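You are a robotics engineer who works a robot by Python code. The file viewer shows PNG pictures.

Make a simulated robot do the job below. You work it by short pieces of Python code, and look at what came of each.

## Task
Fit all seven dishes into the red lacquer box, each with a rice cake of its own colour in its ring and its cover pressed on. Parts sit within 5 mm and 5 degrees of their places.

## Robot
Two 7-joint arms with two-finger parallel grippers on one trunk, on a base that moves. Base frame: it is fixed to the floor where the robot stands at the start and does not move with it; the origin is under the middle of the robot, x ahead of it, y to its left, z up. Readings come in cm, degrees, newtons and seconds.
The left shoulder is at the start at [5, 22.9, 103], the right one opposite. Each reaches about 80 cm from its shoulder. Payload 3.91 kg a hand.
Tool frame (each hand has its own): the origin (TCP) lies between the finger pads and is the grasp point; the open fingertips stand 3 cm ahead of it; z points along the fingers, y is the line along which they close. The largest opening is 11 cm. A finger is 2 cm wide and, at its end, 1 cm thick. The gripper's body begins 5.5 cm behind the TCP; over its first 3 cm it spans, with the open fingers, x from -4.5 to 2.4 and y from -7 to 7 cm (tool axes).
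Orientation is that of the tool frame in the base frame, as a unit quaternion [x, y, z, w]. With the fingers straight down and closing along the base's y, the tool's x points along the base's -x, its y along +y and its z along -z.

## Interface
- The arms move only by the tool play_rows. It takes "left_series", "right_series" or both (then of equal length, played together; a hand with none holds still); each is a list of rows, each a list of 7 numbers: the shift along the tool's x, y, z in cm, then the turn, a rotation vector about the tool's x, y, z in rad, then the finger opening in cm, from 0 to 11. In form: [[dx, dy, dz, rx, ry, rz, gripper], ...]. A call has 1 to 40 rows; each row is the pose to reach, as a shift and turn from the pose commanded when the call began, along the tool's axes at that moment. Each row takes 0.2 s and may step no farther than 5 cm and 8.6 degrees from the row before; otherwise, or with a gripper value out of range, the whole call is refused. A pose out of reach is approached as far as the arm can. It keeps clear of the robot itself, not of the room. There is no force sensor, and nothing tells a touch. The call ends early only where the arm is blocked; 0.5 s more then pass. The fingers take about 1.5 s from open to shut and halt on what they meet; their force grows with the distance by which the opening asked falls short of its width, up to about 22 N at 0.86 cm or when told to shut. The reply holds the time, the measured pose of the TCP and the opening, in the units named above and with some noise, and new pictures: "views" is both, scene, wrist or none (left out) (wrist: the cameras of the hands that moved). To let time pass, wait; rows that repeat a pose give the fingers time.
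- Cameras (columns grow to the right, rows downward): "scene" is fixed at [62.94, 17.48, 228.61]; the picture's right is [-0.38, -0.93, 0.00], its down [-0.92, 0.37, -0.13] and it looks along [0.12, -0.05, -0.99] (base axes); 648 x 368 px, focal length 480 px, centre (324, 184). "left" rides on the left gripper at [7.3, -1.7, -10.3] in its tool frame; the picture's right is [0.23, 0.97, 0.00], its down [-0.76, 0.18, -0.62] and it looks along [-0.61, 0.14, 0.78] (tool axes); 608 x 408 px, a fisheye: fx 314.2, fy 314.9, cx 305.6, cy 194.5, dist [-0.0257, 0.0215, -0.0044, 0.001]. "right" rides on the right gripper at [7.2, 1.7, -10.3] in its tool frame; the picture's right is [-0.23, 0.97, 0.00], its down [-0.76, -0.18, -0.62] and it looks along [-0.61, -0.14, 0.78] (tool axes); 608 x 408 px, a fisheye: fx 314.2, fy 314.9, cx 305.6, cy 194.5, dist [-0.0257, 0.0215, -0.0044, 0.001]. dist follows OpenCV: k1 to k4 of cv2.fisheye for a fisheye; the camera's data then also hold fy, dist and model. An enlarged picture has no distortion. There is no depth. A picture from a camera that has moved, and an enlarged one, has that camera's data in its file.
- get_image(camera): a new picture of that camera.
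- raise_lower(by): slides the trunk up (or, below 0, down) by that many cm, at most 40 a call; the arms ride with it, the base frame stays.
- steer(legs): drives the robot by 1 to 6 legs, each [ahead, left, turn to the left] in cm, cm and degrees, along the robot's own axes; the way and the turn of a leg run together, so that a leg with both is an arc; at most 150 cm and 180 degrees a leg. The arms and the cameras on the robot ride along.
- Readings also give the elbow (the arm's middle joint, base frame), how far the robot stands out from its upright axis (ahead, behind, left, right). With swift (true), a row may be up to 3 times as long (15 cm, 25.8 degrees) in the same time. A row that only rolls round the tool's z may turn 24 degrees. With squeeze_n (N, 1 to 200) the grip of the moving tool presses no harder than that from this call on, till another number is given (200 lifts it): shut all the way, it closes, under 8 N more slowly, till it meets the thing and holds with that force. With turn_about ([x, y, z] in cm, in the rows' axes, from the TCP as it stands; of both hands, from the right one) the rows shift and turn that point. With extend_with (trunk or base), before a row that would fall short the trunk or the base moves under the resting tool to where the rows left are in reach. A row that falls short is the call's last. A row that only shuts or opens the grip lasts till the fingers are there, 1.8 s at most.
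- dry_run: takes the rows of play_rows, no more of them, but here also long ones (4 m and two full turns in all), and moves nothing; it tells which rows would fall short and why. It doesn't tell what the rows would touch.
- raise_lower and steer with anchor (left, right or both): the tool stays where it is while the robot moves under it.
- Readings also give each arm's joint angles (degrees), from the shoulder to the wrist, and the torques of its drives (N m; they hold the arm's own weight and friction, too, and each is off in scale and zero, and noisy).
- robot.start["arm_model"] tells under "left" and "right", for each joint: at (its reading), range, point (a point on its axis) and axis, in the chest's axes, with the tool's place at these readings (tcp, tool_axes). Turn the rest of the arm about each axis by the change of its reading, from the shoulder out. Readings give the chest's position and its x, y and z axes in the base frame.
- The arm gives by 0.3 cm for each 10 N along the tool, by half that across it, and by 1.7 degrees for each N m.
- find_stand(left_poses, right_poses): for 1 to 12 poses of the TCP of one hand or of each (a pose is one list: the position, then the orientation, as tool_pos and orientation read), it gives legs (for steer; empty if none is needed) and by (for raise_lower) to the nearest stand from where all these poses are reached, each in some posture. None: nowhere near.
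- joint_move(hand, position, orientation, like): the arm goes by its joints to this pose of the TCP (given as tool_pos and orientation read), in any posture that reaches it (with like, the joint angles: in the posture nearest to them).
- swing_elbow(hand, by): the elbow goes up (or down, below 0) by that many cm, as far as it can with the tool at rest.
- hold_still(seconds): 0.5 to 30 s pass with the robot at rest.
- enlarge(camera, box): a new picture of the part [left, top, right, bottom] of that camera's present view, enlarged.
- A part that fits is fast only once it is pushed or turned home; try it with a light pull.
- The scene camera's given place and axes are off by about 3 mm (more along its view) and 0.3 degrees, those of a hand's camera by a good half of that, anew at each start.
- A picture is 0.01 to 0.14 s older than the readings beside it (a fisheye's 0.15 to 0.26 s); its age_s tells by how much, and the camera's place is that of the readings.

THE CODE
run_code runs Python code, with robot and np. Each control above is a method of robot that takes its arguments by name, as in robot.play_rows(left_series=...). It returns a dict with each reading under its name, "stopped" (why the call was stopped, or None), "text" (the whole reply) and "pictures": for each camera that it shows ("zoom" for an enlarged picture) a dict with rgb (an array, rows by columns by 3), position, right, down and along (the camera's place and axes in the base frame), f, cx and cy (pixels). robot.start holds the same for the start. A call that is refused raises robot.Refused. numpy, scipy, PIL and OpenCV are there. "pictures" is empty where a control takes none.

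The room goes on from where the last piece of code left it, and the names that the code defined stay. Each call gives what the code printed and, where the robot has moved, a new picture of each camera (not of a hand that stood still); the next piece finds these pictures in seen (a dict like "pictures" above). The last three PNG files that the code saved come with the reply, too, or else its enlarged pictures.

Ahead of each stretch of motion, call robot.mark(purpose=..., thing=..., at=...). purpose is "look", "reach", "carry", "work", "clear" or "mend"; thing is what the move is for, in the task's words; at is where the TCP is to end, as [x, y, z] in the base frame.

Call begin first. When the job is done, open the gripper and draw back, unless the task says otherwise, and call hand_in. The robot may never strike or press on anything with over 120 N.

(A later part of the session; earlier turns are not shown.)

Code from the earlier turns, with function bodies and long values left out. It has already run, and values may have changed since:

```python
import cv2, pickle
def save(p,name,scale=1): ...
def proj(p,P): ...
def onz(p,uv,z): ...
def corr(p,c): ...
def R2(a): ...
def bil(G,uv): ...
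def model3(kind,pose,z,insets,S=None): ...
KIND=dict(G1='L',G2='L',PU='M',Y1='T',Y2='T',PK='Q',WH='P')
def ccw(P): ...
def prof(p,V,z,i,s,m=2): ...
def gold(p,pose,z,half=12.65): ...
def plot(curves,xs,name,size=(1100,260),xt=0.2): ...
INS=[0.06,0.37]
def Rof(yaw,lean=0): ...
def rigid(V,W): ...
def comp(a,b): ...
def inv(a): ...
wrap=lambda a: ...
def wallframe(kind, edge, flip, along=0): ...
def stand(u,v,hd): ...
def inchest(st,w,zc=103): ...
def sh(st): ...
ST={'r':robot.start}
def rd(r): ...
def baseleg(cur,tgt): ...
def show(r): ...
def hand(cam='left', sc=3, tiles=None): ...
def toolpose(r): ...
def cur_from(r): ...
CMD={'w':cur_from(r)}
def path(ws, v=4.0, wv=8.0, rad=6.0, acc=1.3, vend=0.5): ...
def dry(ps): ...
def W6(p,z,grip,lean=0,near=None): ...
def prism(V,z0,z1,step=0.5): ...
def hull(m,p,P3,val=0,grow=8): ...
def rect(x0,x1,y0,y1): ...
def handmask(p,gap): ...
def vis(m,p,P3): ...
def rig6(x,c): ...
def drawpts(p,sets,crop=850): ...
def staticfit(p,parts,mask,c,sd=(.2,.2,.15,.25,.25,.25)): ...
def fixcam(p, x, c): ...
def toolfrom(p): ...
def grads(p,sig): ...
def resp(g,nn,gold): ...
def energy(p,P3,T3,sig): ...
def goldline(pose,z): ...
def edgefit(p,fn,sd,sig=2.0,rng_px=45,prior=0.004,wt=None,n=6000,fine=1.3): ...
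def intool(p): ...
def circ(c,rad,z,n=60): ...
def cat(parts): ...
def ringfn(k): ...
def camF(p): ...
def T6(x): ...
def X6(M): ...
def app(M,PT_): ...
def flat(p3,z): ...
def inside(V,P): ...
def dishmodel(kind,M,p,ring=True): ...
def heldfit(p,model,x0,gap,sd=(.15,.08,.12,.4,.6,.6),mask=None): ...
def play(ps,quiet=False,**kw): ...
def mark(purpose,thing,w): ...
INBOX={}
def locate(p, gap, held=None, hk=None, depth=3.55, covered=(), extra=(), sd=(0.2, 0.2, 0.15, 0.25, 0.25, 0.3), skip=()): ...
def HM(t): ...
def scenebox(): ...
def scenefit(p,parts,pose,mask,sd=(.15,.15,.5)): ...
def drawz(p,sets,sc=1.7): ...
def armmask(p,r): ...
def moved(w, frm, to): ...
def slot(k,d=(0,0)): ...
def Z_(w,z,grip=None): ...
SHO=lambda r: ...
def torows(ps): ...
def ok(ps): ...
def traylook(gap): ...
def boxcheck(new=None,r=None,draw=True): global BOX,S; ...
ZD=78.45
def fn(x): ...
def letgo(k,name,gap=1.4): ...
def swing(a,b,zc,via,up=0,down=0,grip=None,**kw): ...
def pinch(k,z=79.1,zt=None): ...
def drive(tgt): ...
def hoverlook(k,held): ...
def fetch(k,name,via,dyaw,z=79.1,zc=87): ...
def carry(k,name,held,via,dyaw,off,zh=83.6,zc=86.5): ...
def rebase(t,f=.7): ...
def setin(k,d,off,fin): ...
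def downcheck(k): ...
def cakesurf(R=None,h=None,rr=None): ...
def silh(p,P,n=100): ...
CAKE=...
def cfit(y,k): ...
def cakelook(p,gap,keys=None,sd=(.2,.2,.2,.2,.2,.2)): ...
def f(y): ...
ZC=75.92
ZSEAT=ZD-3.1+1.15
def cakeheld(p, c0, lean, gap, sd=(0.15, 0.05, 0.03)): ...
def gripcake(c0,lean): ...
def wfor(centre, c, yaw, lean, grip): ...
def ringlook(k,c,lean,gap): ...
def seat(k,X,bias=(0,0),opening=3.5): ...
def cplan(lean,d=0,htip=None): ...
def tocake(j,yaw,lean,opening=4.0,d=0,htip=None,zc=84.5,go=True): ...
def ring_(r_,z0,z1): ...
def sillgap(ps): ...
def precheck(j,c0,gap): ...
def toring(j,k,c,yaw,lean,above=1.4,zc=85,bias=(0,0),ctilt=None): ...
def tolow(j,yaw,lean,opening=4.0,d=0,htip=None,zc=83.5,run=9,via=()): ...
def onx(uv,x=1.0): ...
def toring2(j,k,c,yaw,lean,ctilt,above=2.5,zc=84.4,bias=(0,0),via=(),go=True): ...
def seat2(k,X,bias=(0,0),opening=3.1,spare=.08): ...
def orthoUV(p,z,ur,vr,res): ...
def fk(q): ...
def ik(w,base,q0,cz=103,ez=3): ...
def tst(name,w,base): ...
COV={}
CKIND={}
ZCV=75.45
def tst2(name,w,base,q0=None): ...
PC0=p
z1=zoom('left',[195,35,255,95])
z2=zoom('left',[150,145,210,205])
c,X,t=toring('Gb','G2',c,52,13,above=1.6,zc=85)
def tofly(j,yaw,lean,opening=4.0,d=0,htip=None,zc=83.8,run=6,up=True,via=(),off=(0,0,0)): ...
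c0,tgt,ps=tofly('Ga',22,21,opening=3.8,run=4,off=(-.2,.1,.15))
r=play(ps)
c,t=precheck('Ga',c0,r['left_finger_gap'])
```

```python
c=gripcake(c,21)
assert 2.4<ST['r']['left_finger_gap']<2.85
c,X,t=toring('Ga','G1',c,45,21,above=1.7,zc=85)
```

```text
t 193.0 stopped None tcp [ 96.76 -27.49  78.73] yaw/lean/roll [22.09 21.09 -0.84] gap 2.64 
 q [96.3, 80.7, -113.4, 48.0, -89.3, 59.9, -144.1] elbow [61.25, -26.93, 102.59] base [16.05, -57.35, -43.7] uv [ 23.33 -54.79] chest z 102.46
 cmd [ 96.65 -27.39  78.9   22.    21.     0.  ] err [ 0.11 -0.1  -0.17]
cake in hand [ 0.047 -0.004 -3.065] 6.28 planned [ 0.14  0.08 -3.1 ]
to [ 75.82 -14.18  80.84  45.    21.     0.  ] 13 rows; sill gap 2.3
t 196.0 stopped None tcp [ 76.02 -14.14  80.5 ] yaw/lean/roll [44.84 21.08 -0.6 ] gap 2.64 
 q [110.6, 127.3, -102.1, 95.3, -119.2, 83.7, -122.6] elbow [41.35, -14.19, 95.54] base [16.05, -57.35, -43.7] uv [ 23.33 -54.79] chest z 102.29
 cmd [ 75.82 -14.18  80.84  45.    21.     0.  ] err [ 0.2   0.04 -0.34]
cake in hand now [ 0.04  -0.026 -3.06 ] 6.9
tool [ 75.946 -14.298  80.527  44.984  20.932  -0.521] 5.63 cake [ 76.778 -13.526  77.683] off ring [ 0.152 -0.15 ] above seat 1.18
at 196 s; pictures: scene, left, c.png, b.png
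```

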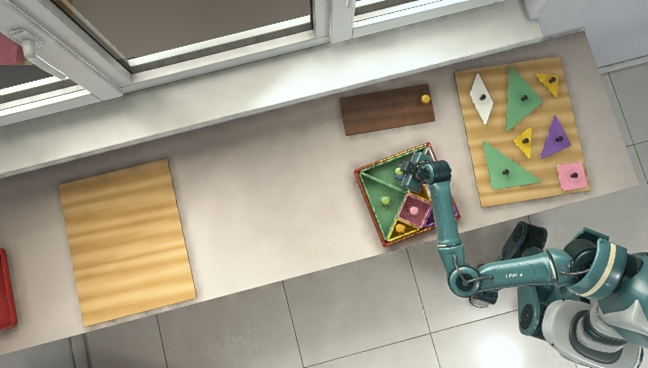

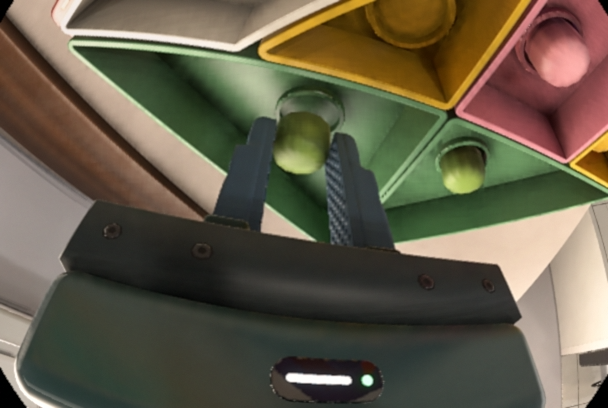

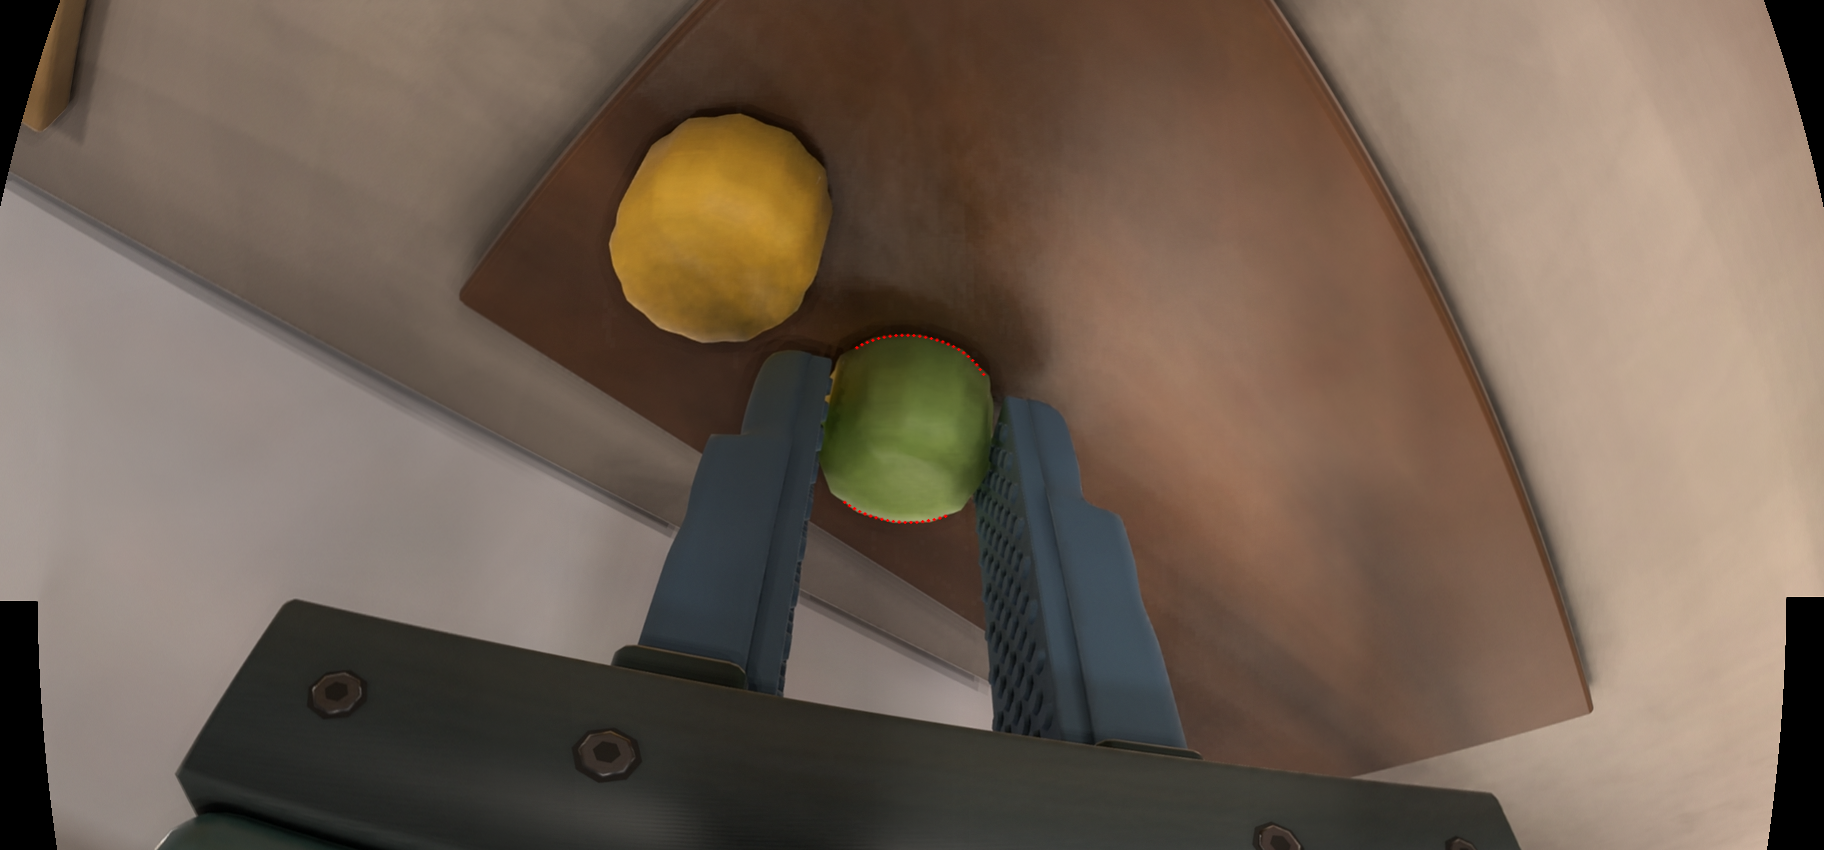

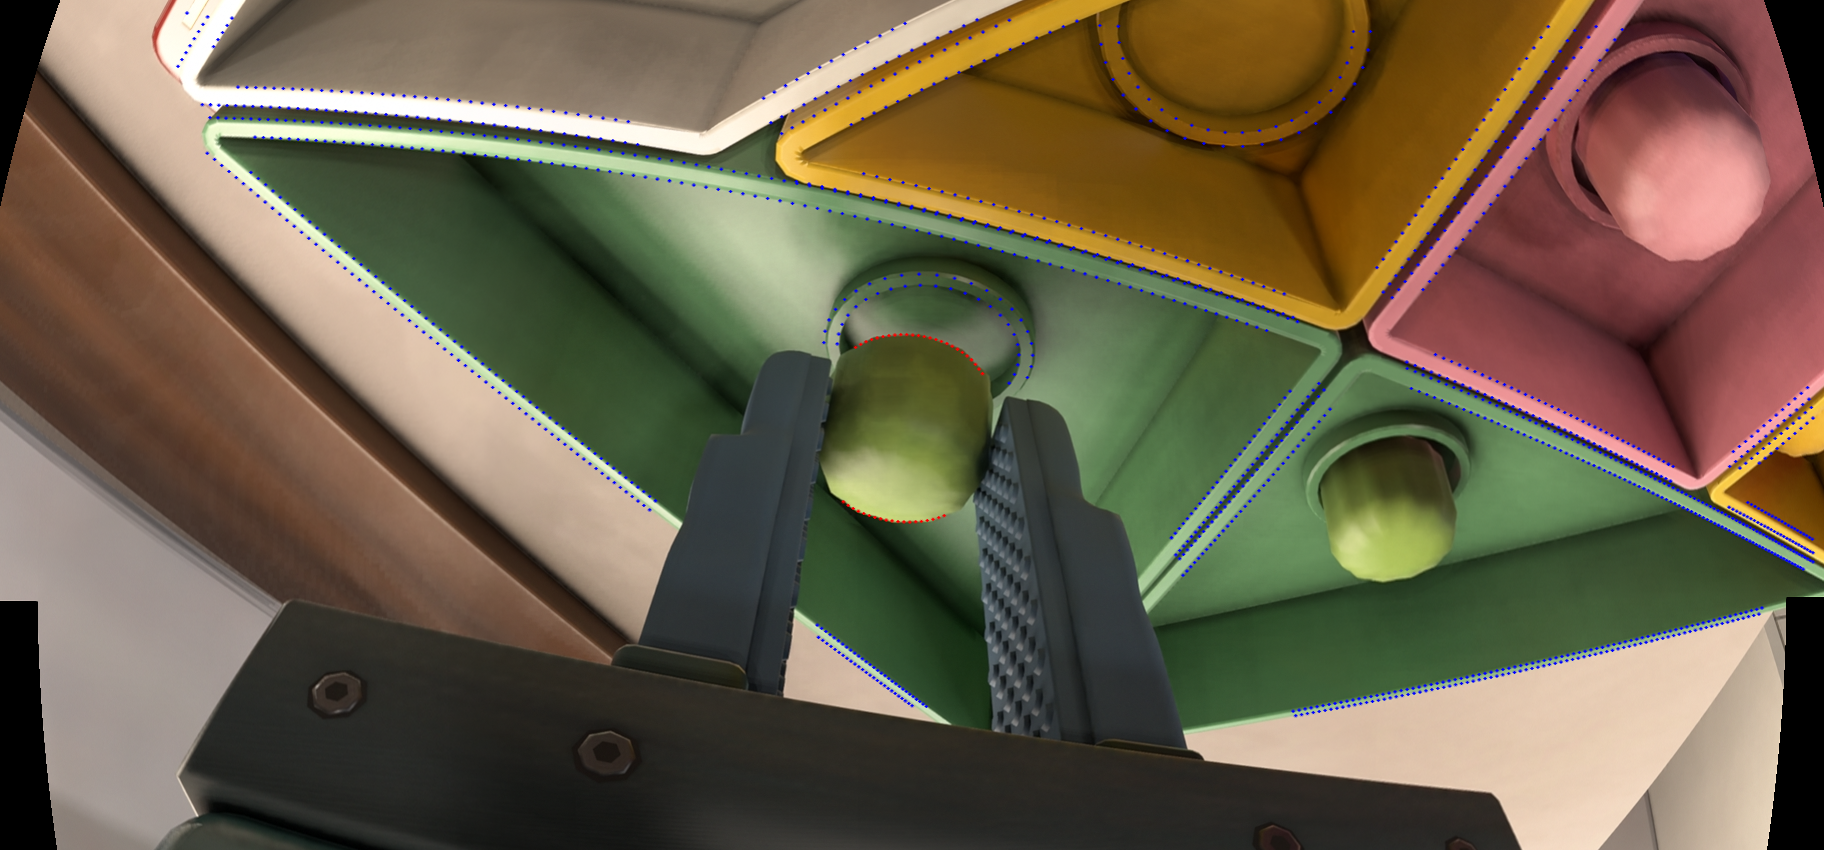

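```python
seat('G1',X,opening=3.6)
for yaw,lean in ((15,11),(15,13),(20,14)):
    try:
        c0,tgt,ps=tofly('Yb',yaw,lean,opening=3.9,d=.62,htip=1.05,run=5,off=(-.12,.15,.1))
    except AssertionError: print('no',yaw,lean)
```

```text
t 197.0 stopped None tcp [ 75.97 -14.01  79.46] yaw/lean/roll [44.84 21.08 -0.6 ] gap 2.64 
 q [111.8, 128.0, -104.2, 95.2, -120.2, 82.5, -122.6] elbow [41.3, -14.59, 95.37] base [16.05, -57.35, -43.7] uv [ 23.33 -54.79] chest z 102.34
 cmd [ 75.66 -14.03  79.69  45.    21.     0.  ] err [ 0.31  0.02 -0.23]
z lag 0.11
to [ 94.66 -31.62  78.86  15.    11.     3.9 ] 13 rows, sill 2.6
to [ 94.56 -31.64  78.84  15.    13.     3.9 ] 13 rows, sill 2.9
to [ 94.55 -31.77  78.83  20.    14.     3.9 ] 13 rows, sill 3.0
at 198 s; pictures: scene, left
```

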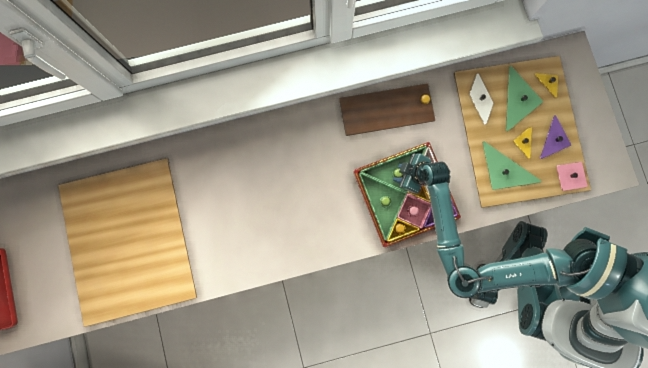

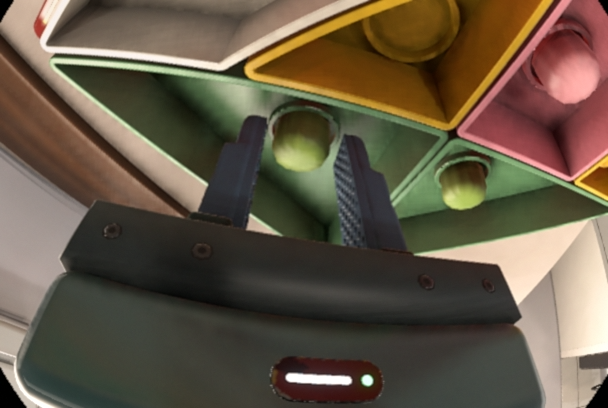

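```python
c0,tgt,ps=tofly('Yb',18,12,opening=3.9,d=.62,htip=1.05,run=5,off=(-.12,.15,.1))
mark('reach','yellow rice cake',tgt); r=play(ps)
c,t=precheck('Yb',c0,r['left_finger_gap'])
```

```text
to [ 94.63 -31.69  78.85  18.    12.     3.9 ] 13 rows, sill 2.7
t 201.2 stopped None tcp [ 94.92 -31.87  78.77] yaw/lean/roll [18.   12.46 -0.58] gap 3.98 
 q [98.1, 78.1, -114.3, 49.1, -84.2, 68.0, -147.1] elbow [61.83, -28.09, 102.78] base [16.05, -57.35, -43.7] uv [ 23.33 -54.79] chest z 102.44
 cmd [ 94.63 -31.69  78.85  18.    12.     3.9 ] err [ 0.29 -0.18 -0.08]
tool [ 94.906 -31.723  78.716  18.292  12.132  -0.975] 4.98 cake in hand frame [ 0.446 -0.02  -2.957] planned [ 0.627  0.    -3.031]
at 201 s; pictures: scene, left, b.png, a.png
```

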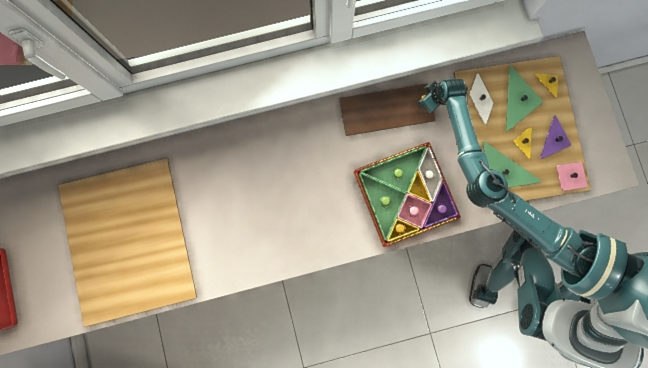

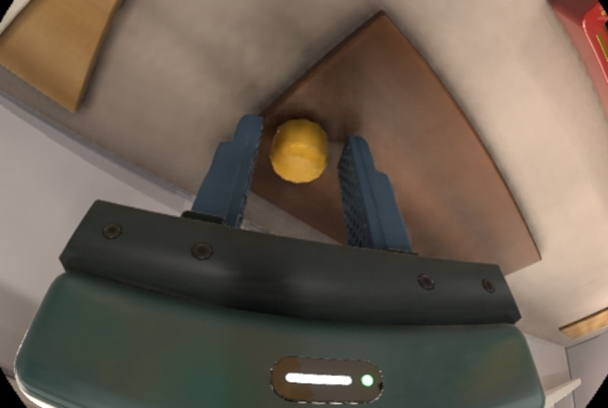

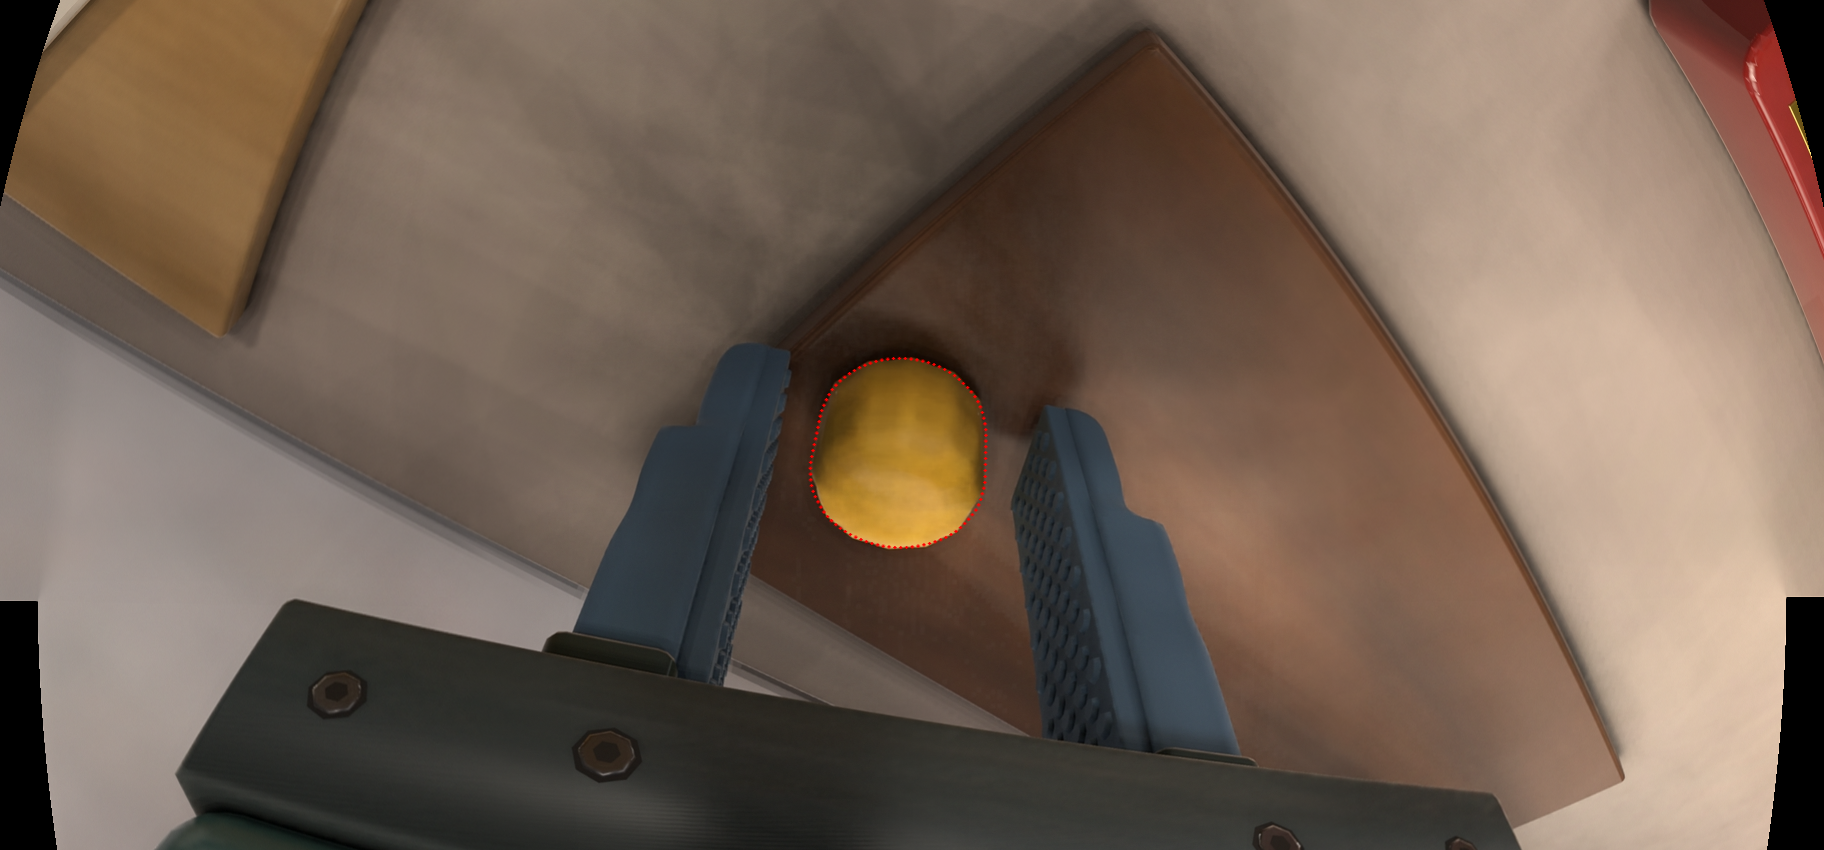

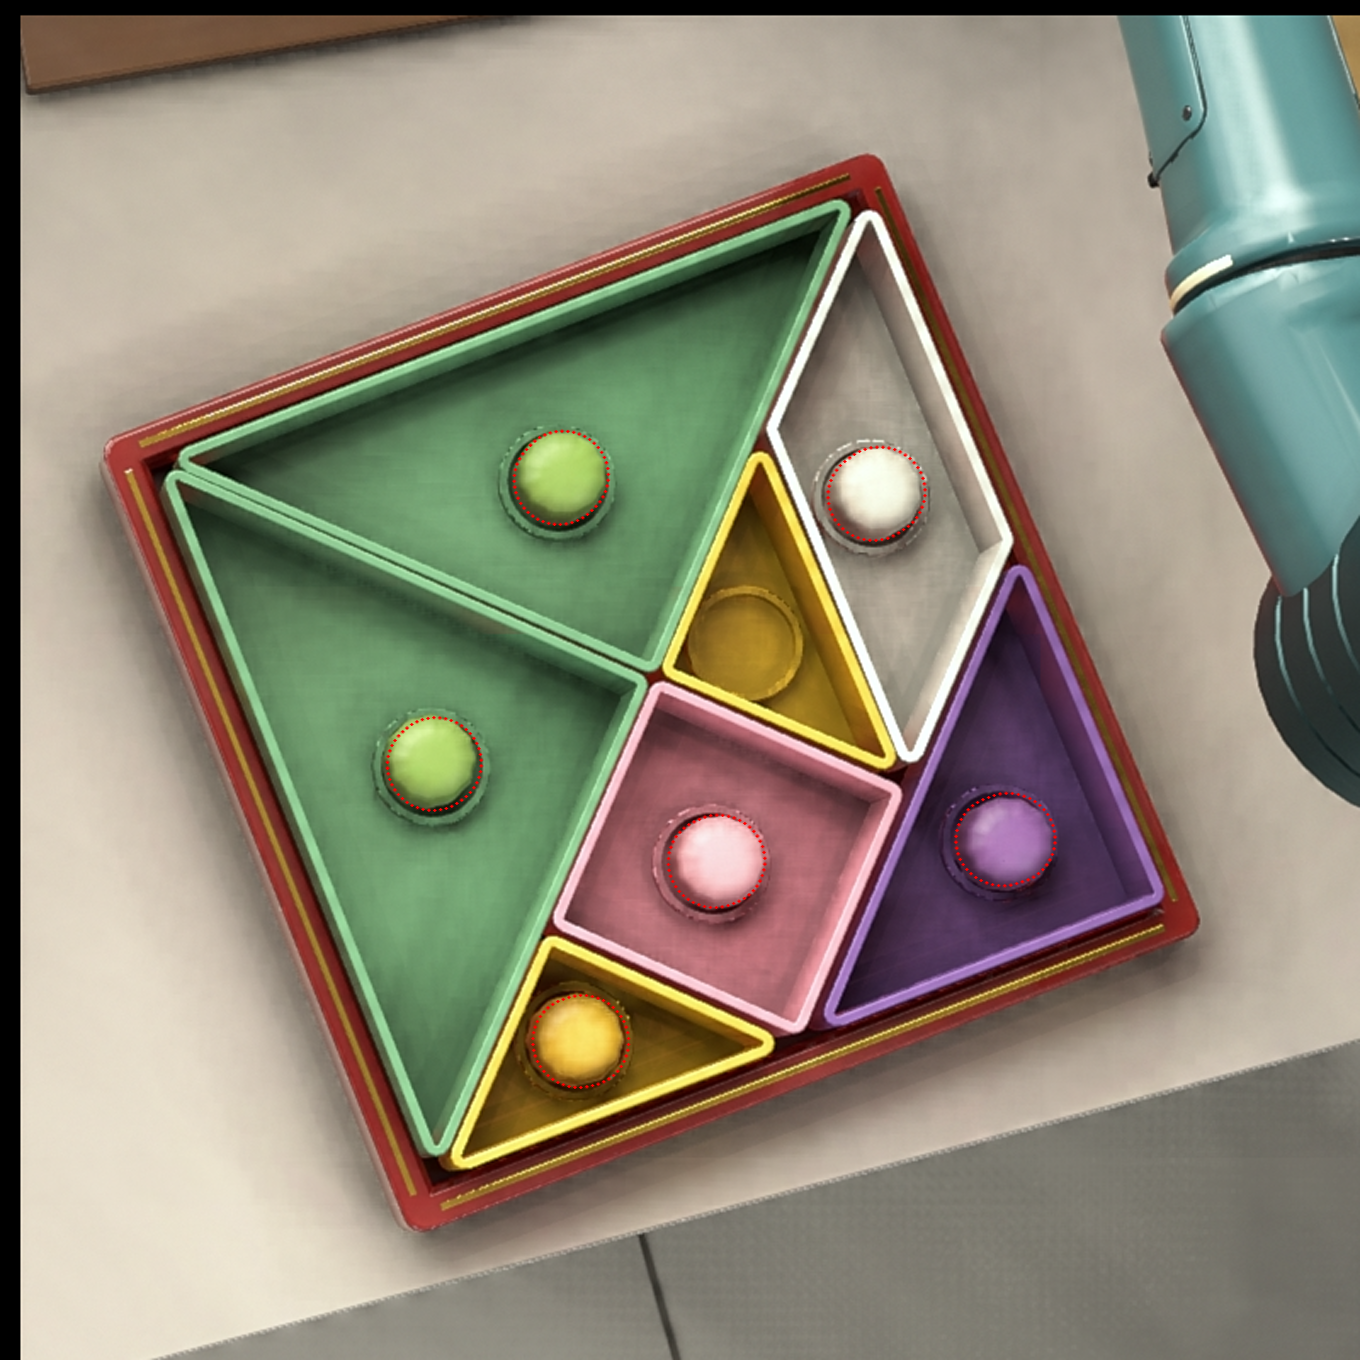

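```python
w=CMD['w'].copy(); w1=w.copy(); w1[:2]+=R2(w[3])@[-.2,0]; w1[2]+=.03
play([w1],quiet=True)
c=gripcake(c0,12)
```

```text
t 203.0 stopped None tcp [ 94.8  -31.94  78.8 ] yaw/lean/roll [18.   12.46 -0.58] gap 2.68 
 q [98.5, 78.7, -114.1, 50.3, -84.9, 68.3, -146.4] elbow [61.73, -27.62, 102.54] base [16.05, -57.35, -43.7] uv [ 23.33 -54.79] chest z 102.44
 cmd [ 94.44 -31.75  78.88  18.    12.     0.  ] err [ 0.36 -0.19 -0.08]
cake in hand [ 0.623 -0.025 -3.038] 7.15 planned [ 0.63  0.   -3.03]
at 203 s; pictures: scene, left, c.png
```

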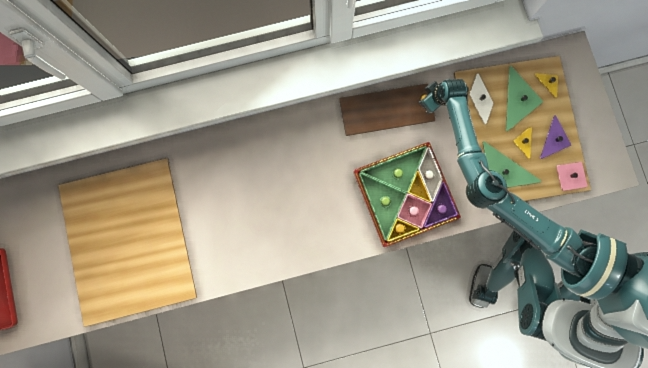

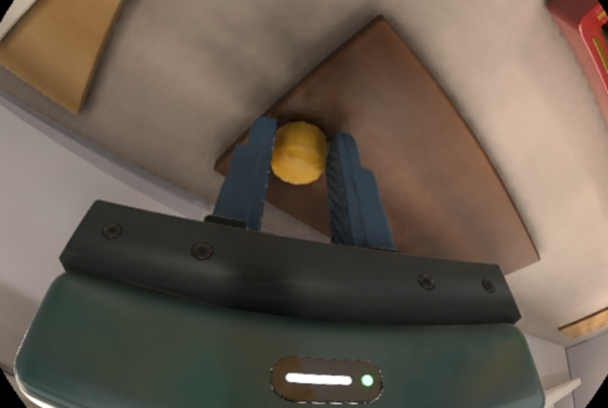

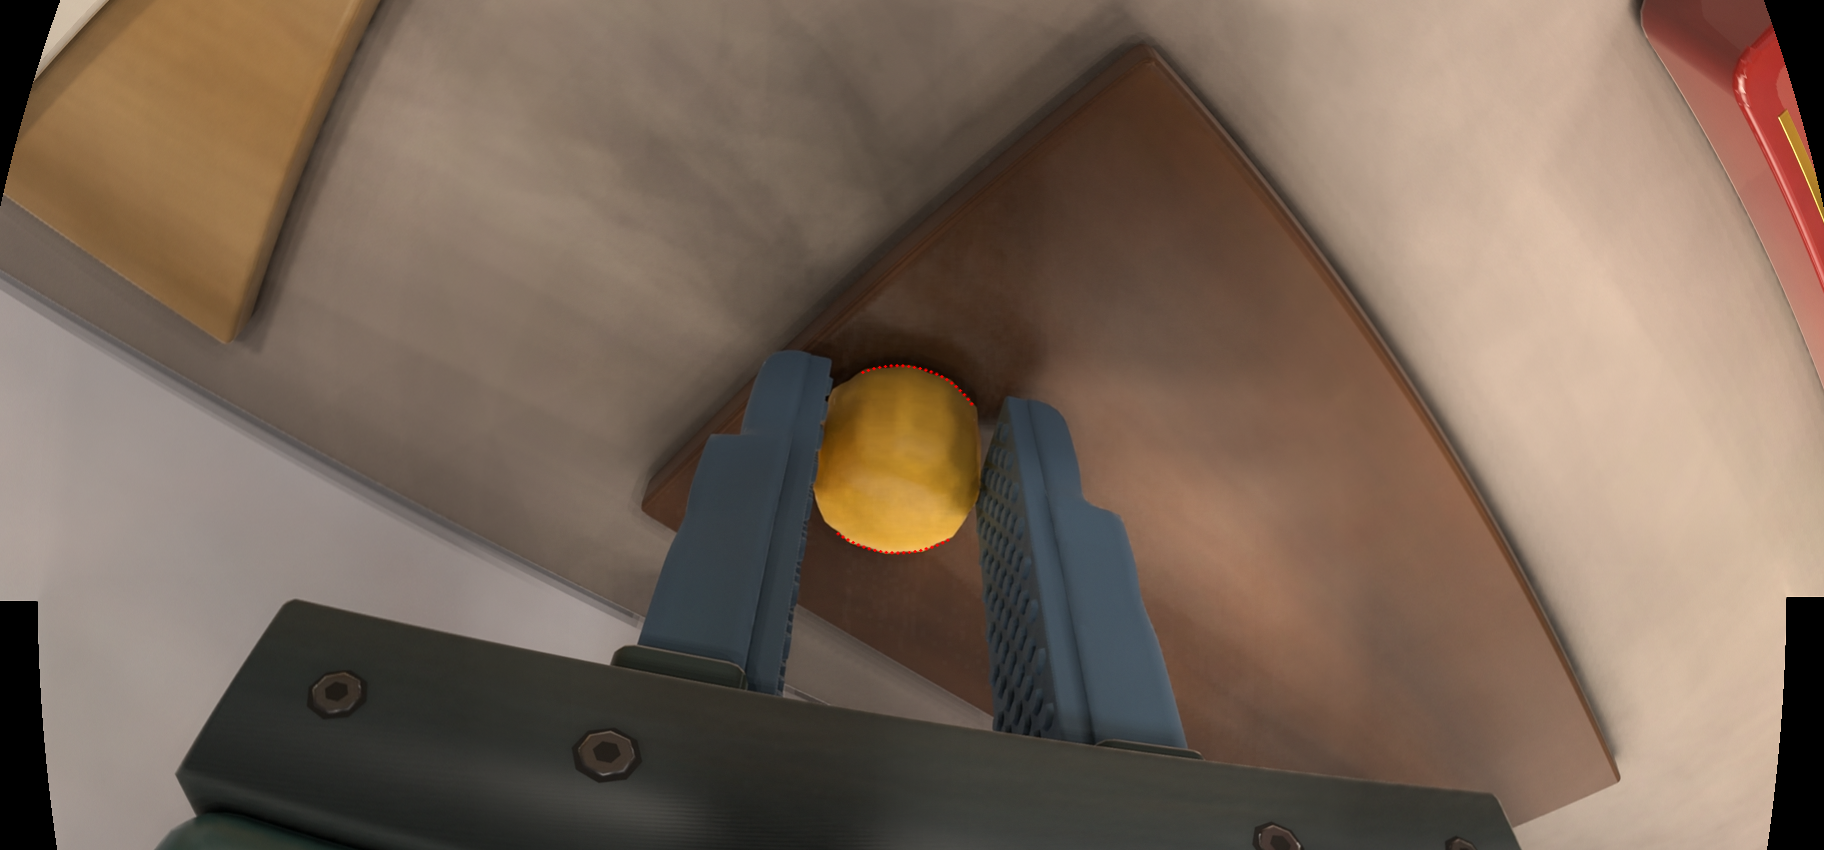

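```python
c,X,t=toring('Yb','Y1',c,89.05,6,above=3.05,zc=85.2,bias=(-.13,.1),ctilt=12)
```

```text
to [ 69.49 -17.61  82.31  89.05   6.     0.  ] 15 rows; sill gap 2.8
t 206.4 stopped None tcp [ 69.66 -17.76  82.06] yaw/lean/roll [88.64  5.6  -0.34] gap 2.68 
 q [96.5, 128.5, -94.6, 100.4, -99.5, 92.3, -75.8] elbow [40.09, -13.35, 100.28] base [16.05, -57.35, -43.7] uv [ 23.33 -54.79] chest z 102.55
 cmd [ 69.49 -17.61  82.31  89.05   6.     0.  ] err [ 0.17 -0.15 -0.25]
cake in hand now [ 0.605 -0.029 -3.041] 4.18
tool [ 69.646 -17.885  82.05   88.715   5.742  -0.281] 6.04 cake [ 69.709 -16.971  79.087] off ring [ 0.05  -0.198] above seat 2.59
at 206 s; pictures: scene, left, b.png
```

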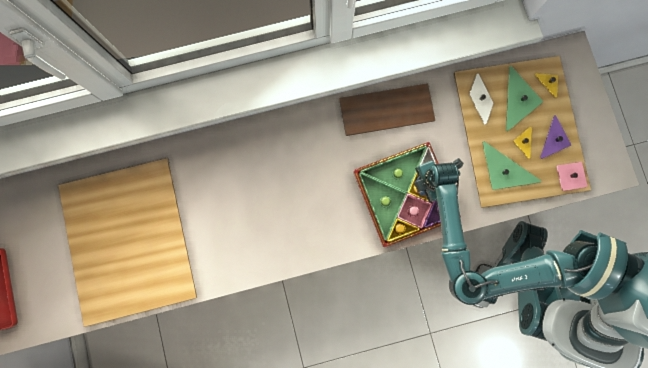

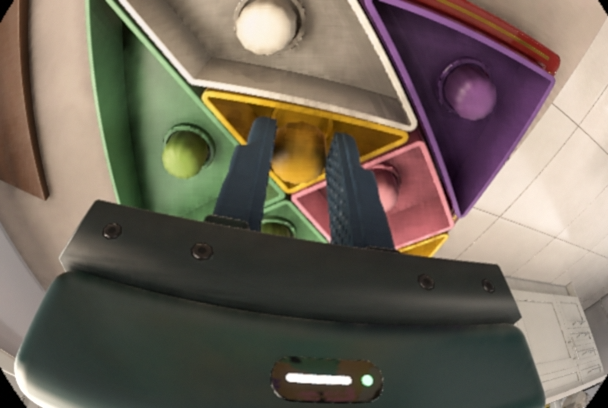

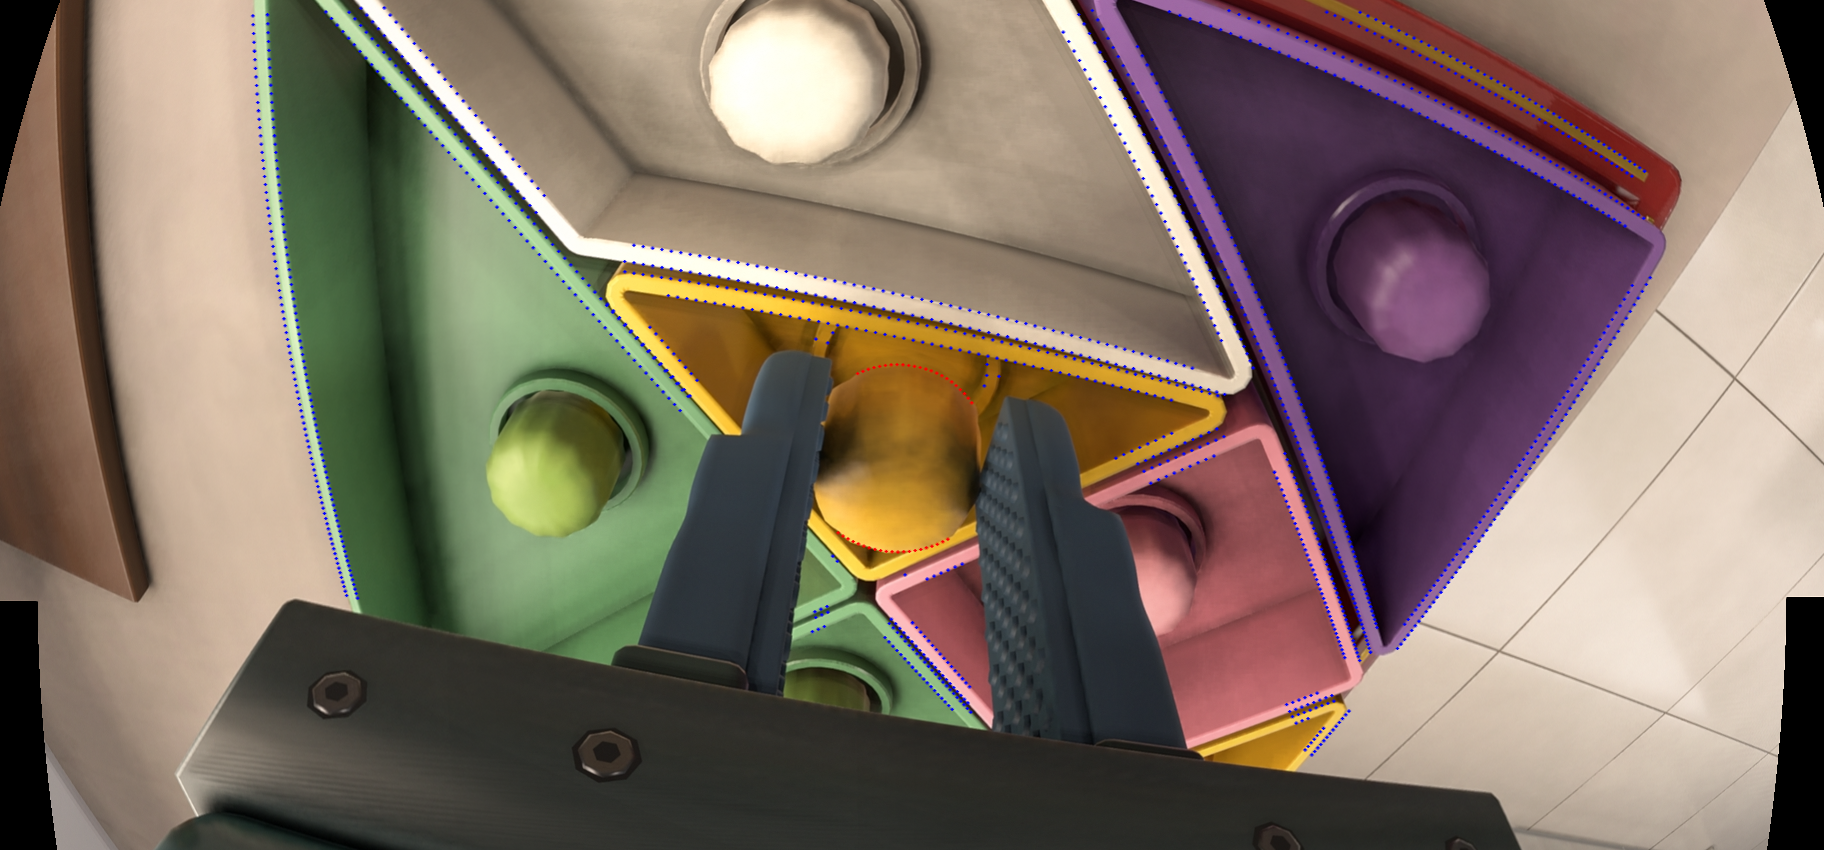

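```python
seat2('Y1',X,bias=(-.07,-.06),opening=3.15,spare=.06)
p=hand(); tl,qq,v,Ps,q=locate(p,ST['r']['left_finger_gap']); print(tl,v)
save(drawpts(qq,[(silh(qq,cakesurf()+np.r_[INBOX['Y1'][:2],ZSEAT])[0],(255,0,0))]),'b.png')
```

```text
t 208.0 stopped None tcp [ 69.56 -17.53  79.54] yaw/lean/roll [88.73  5.76 -0.5 ] gap 2.68 
 q [96.4, 128.6, -99.0, 99.8, -100.4, 87.8, -75.8] elbow [39.97, -13.37, 100.35] base [16.04, -57.35, -43.7] uv [ 23.32 -54.79] chest z 102.55
 cmd [ 69.37 -17.47  79.78  89.05   6.     0.  ] err [ 0.19 -0.06 -0.24]
z lag 0.01
t 208.8 stopped None tcp [ 69.66 -17.65  79.51] yaw/lean/roll [88.73  5.76 -0.5 ] gap 3.17 
 q [96.4, 128.6, -99.1, 99.9, -100.4, 87.7, -75.7] elbow [39.97, -13.37, 100.35] base [16.05, -57.35, -43.7] uv [ 23.33 -54.79] chest z 102.54
 cmd [ 69.37 -17.47  79.78  89.05   6.     3.15] err [ 0.29 -0.18 -0.27]
[ 69.542 -17.649  79.413  88.699   5.784  -0.406] 5.554988835982505
at 209 s; pictures: scene, left, b.png
```

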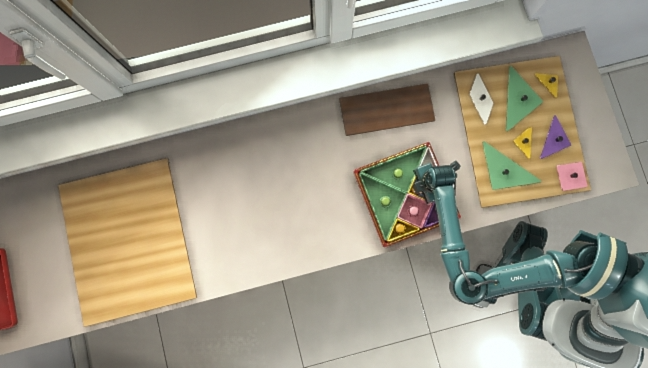

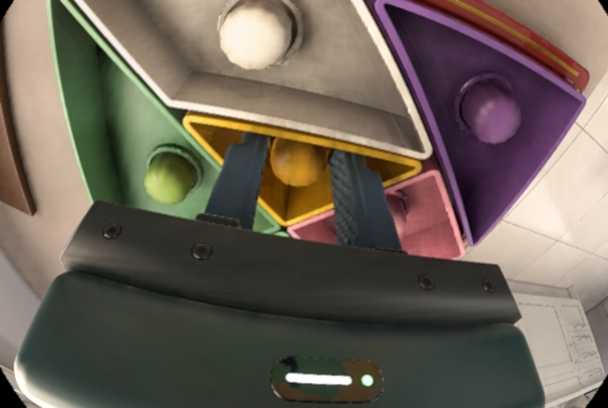

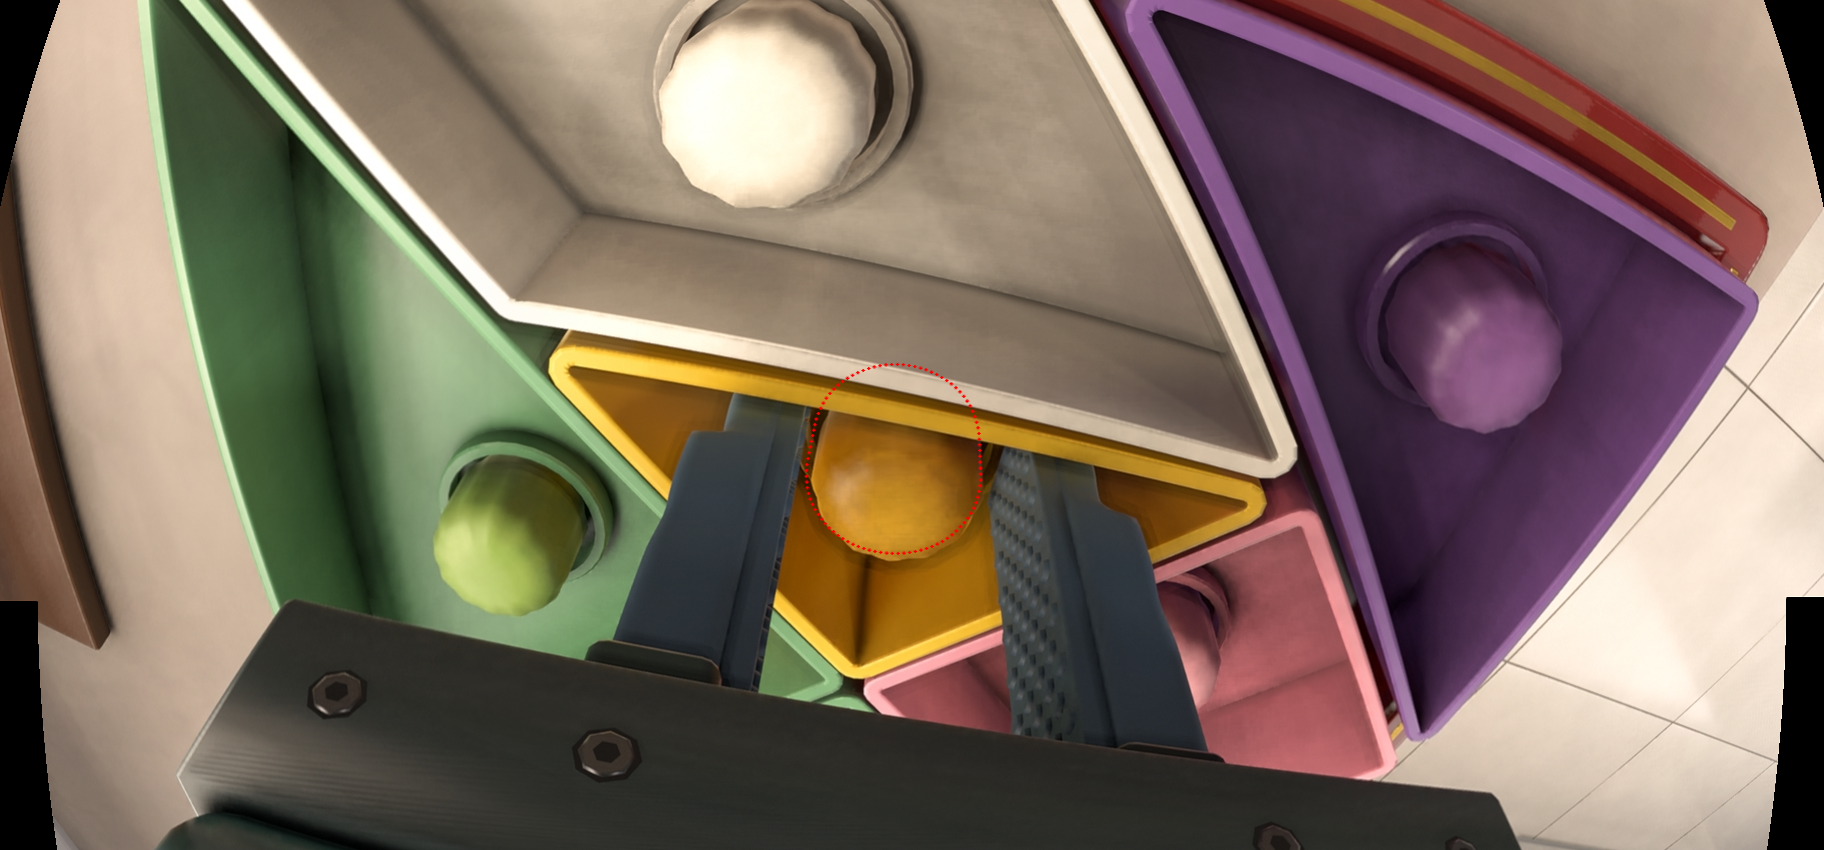

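```python
q=corr(PC0,'left'); m=handmask(PC0,3.54)
parts=[model3(CKIND[k],COV[k],ZCV,[.06]) for k in COV]+[model3(KIND[k],INBOX[k],ZD,INS) for k in INBOX]
cc=np.r_[53.35,-59.4,ZCV]; x,v,bg,Pf=staticfit(q,parts,m,cc,sd=(.3,.3,.25,.2,.2,.3)); qq=fixcam(q,x,cc); print(x,v)
# knob top and stem foot, by rays in the two enlarged pictures
for k,zz,top,foot in (('PK',z1,[(458,490)],[(515,251),(600,290),(650,385),(440,285)]),('PU',z2,[(478,570)],[(535,342),(600,365),(640,420),(478,368)])):
    zq=fixcam(corr(zz,'left'),x,cc); T_=np.array(top)/1.5; F_=np.array(foot)/1.5
    print(k,zz['rgb'].shape)
    for z in (77.4,77.5,77.6,77.7,77.8): print('  top z',z,(onz(zq,T_,z)[0,:2]-COV[k][:2]).round(2))
    for z in (75.3,75.45,75.6): print('  foot z',z,np.linalg.norm(onz(zq,F_,z)[:,:2]-COV[k][:2],axis=1).round(2))
ims=[]
for k in ('PK','PU'):
    u_,v_=proj(qq,[np.r_[COV[k][:2],ZCV]])[0].astype(int)
    sets=[(model3(CKIND[k],COV[k],ZCV,[.06])[0][::3],(255,0,0)),(model3(CKIND[k],COV[k],ZCV-.3,[.06])[0][1::3],(0,0,255)),(circ(COV[k][:2],.7,ZCV,20)[0],(0,255,0)),(circ(COV[k][:2],.9,ZCV+2.1,20)[0],(0,255,255))]
    im=drawpts(qq,sets); v0=max(v_-170,0); ims.append(cv2.resize(im[v0:v0+380,u_-230:u_+270],None,fx=2,fy=2,interpolation=cv2.INTER_CUBIC))
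save(np.hstack(ims),'a.png')
```

```text
[-0.082  0.108  0.059 -0.182 -0.088 -0.066] 6.087874053884952
PK (608, 608, 3)
  top z 77.4 [ 0.06 -0.07]
  top z 77.5 [ 0.01 -0.06]
  top z 77.6 [-0.04 -0.05]
  top z 77.7 [-0.08 -0.04]
  top z 77.8 [-0.13 -0.02]
  foot z 75.3 [0.62 0.54 0.61 0.74]
  foot z 75.45 [0.66 0.6  0.63 0.73]
  foot z 75.6 [0.71 0.67 0.67 0.73]
PU (608, 608, 3)
  top z 77.4 [0.17 0.01]
  top z 77.5 [0.06 0.03]
  top z 77.6 [-0.05  0.04]
  top z 77.7 [-0.16  0.06]
  top z 77.8 [-0.27  0.08]
  foot z 75.3 [0.52 0.48 0.66 0.69]
  foot z 75.45 [0.63 0.62 0.69 0.66]
  foot z 75.6 [0.76 0.76 0.74 0.67]
at 209 s; pictures: a.png
```

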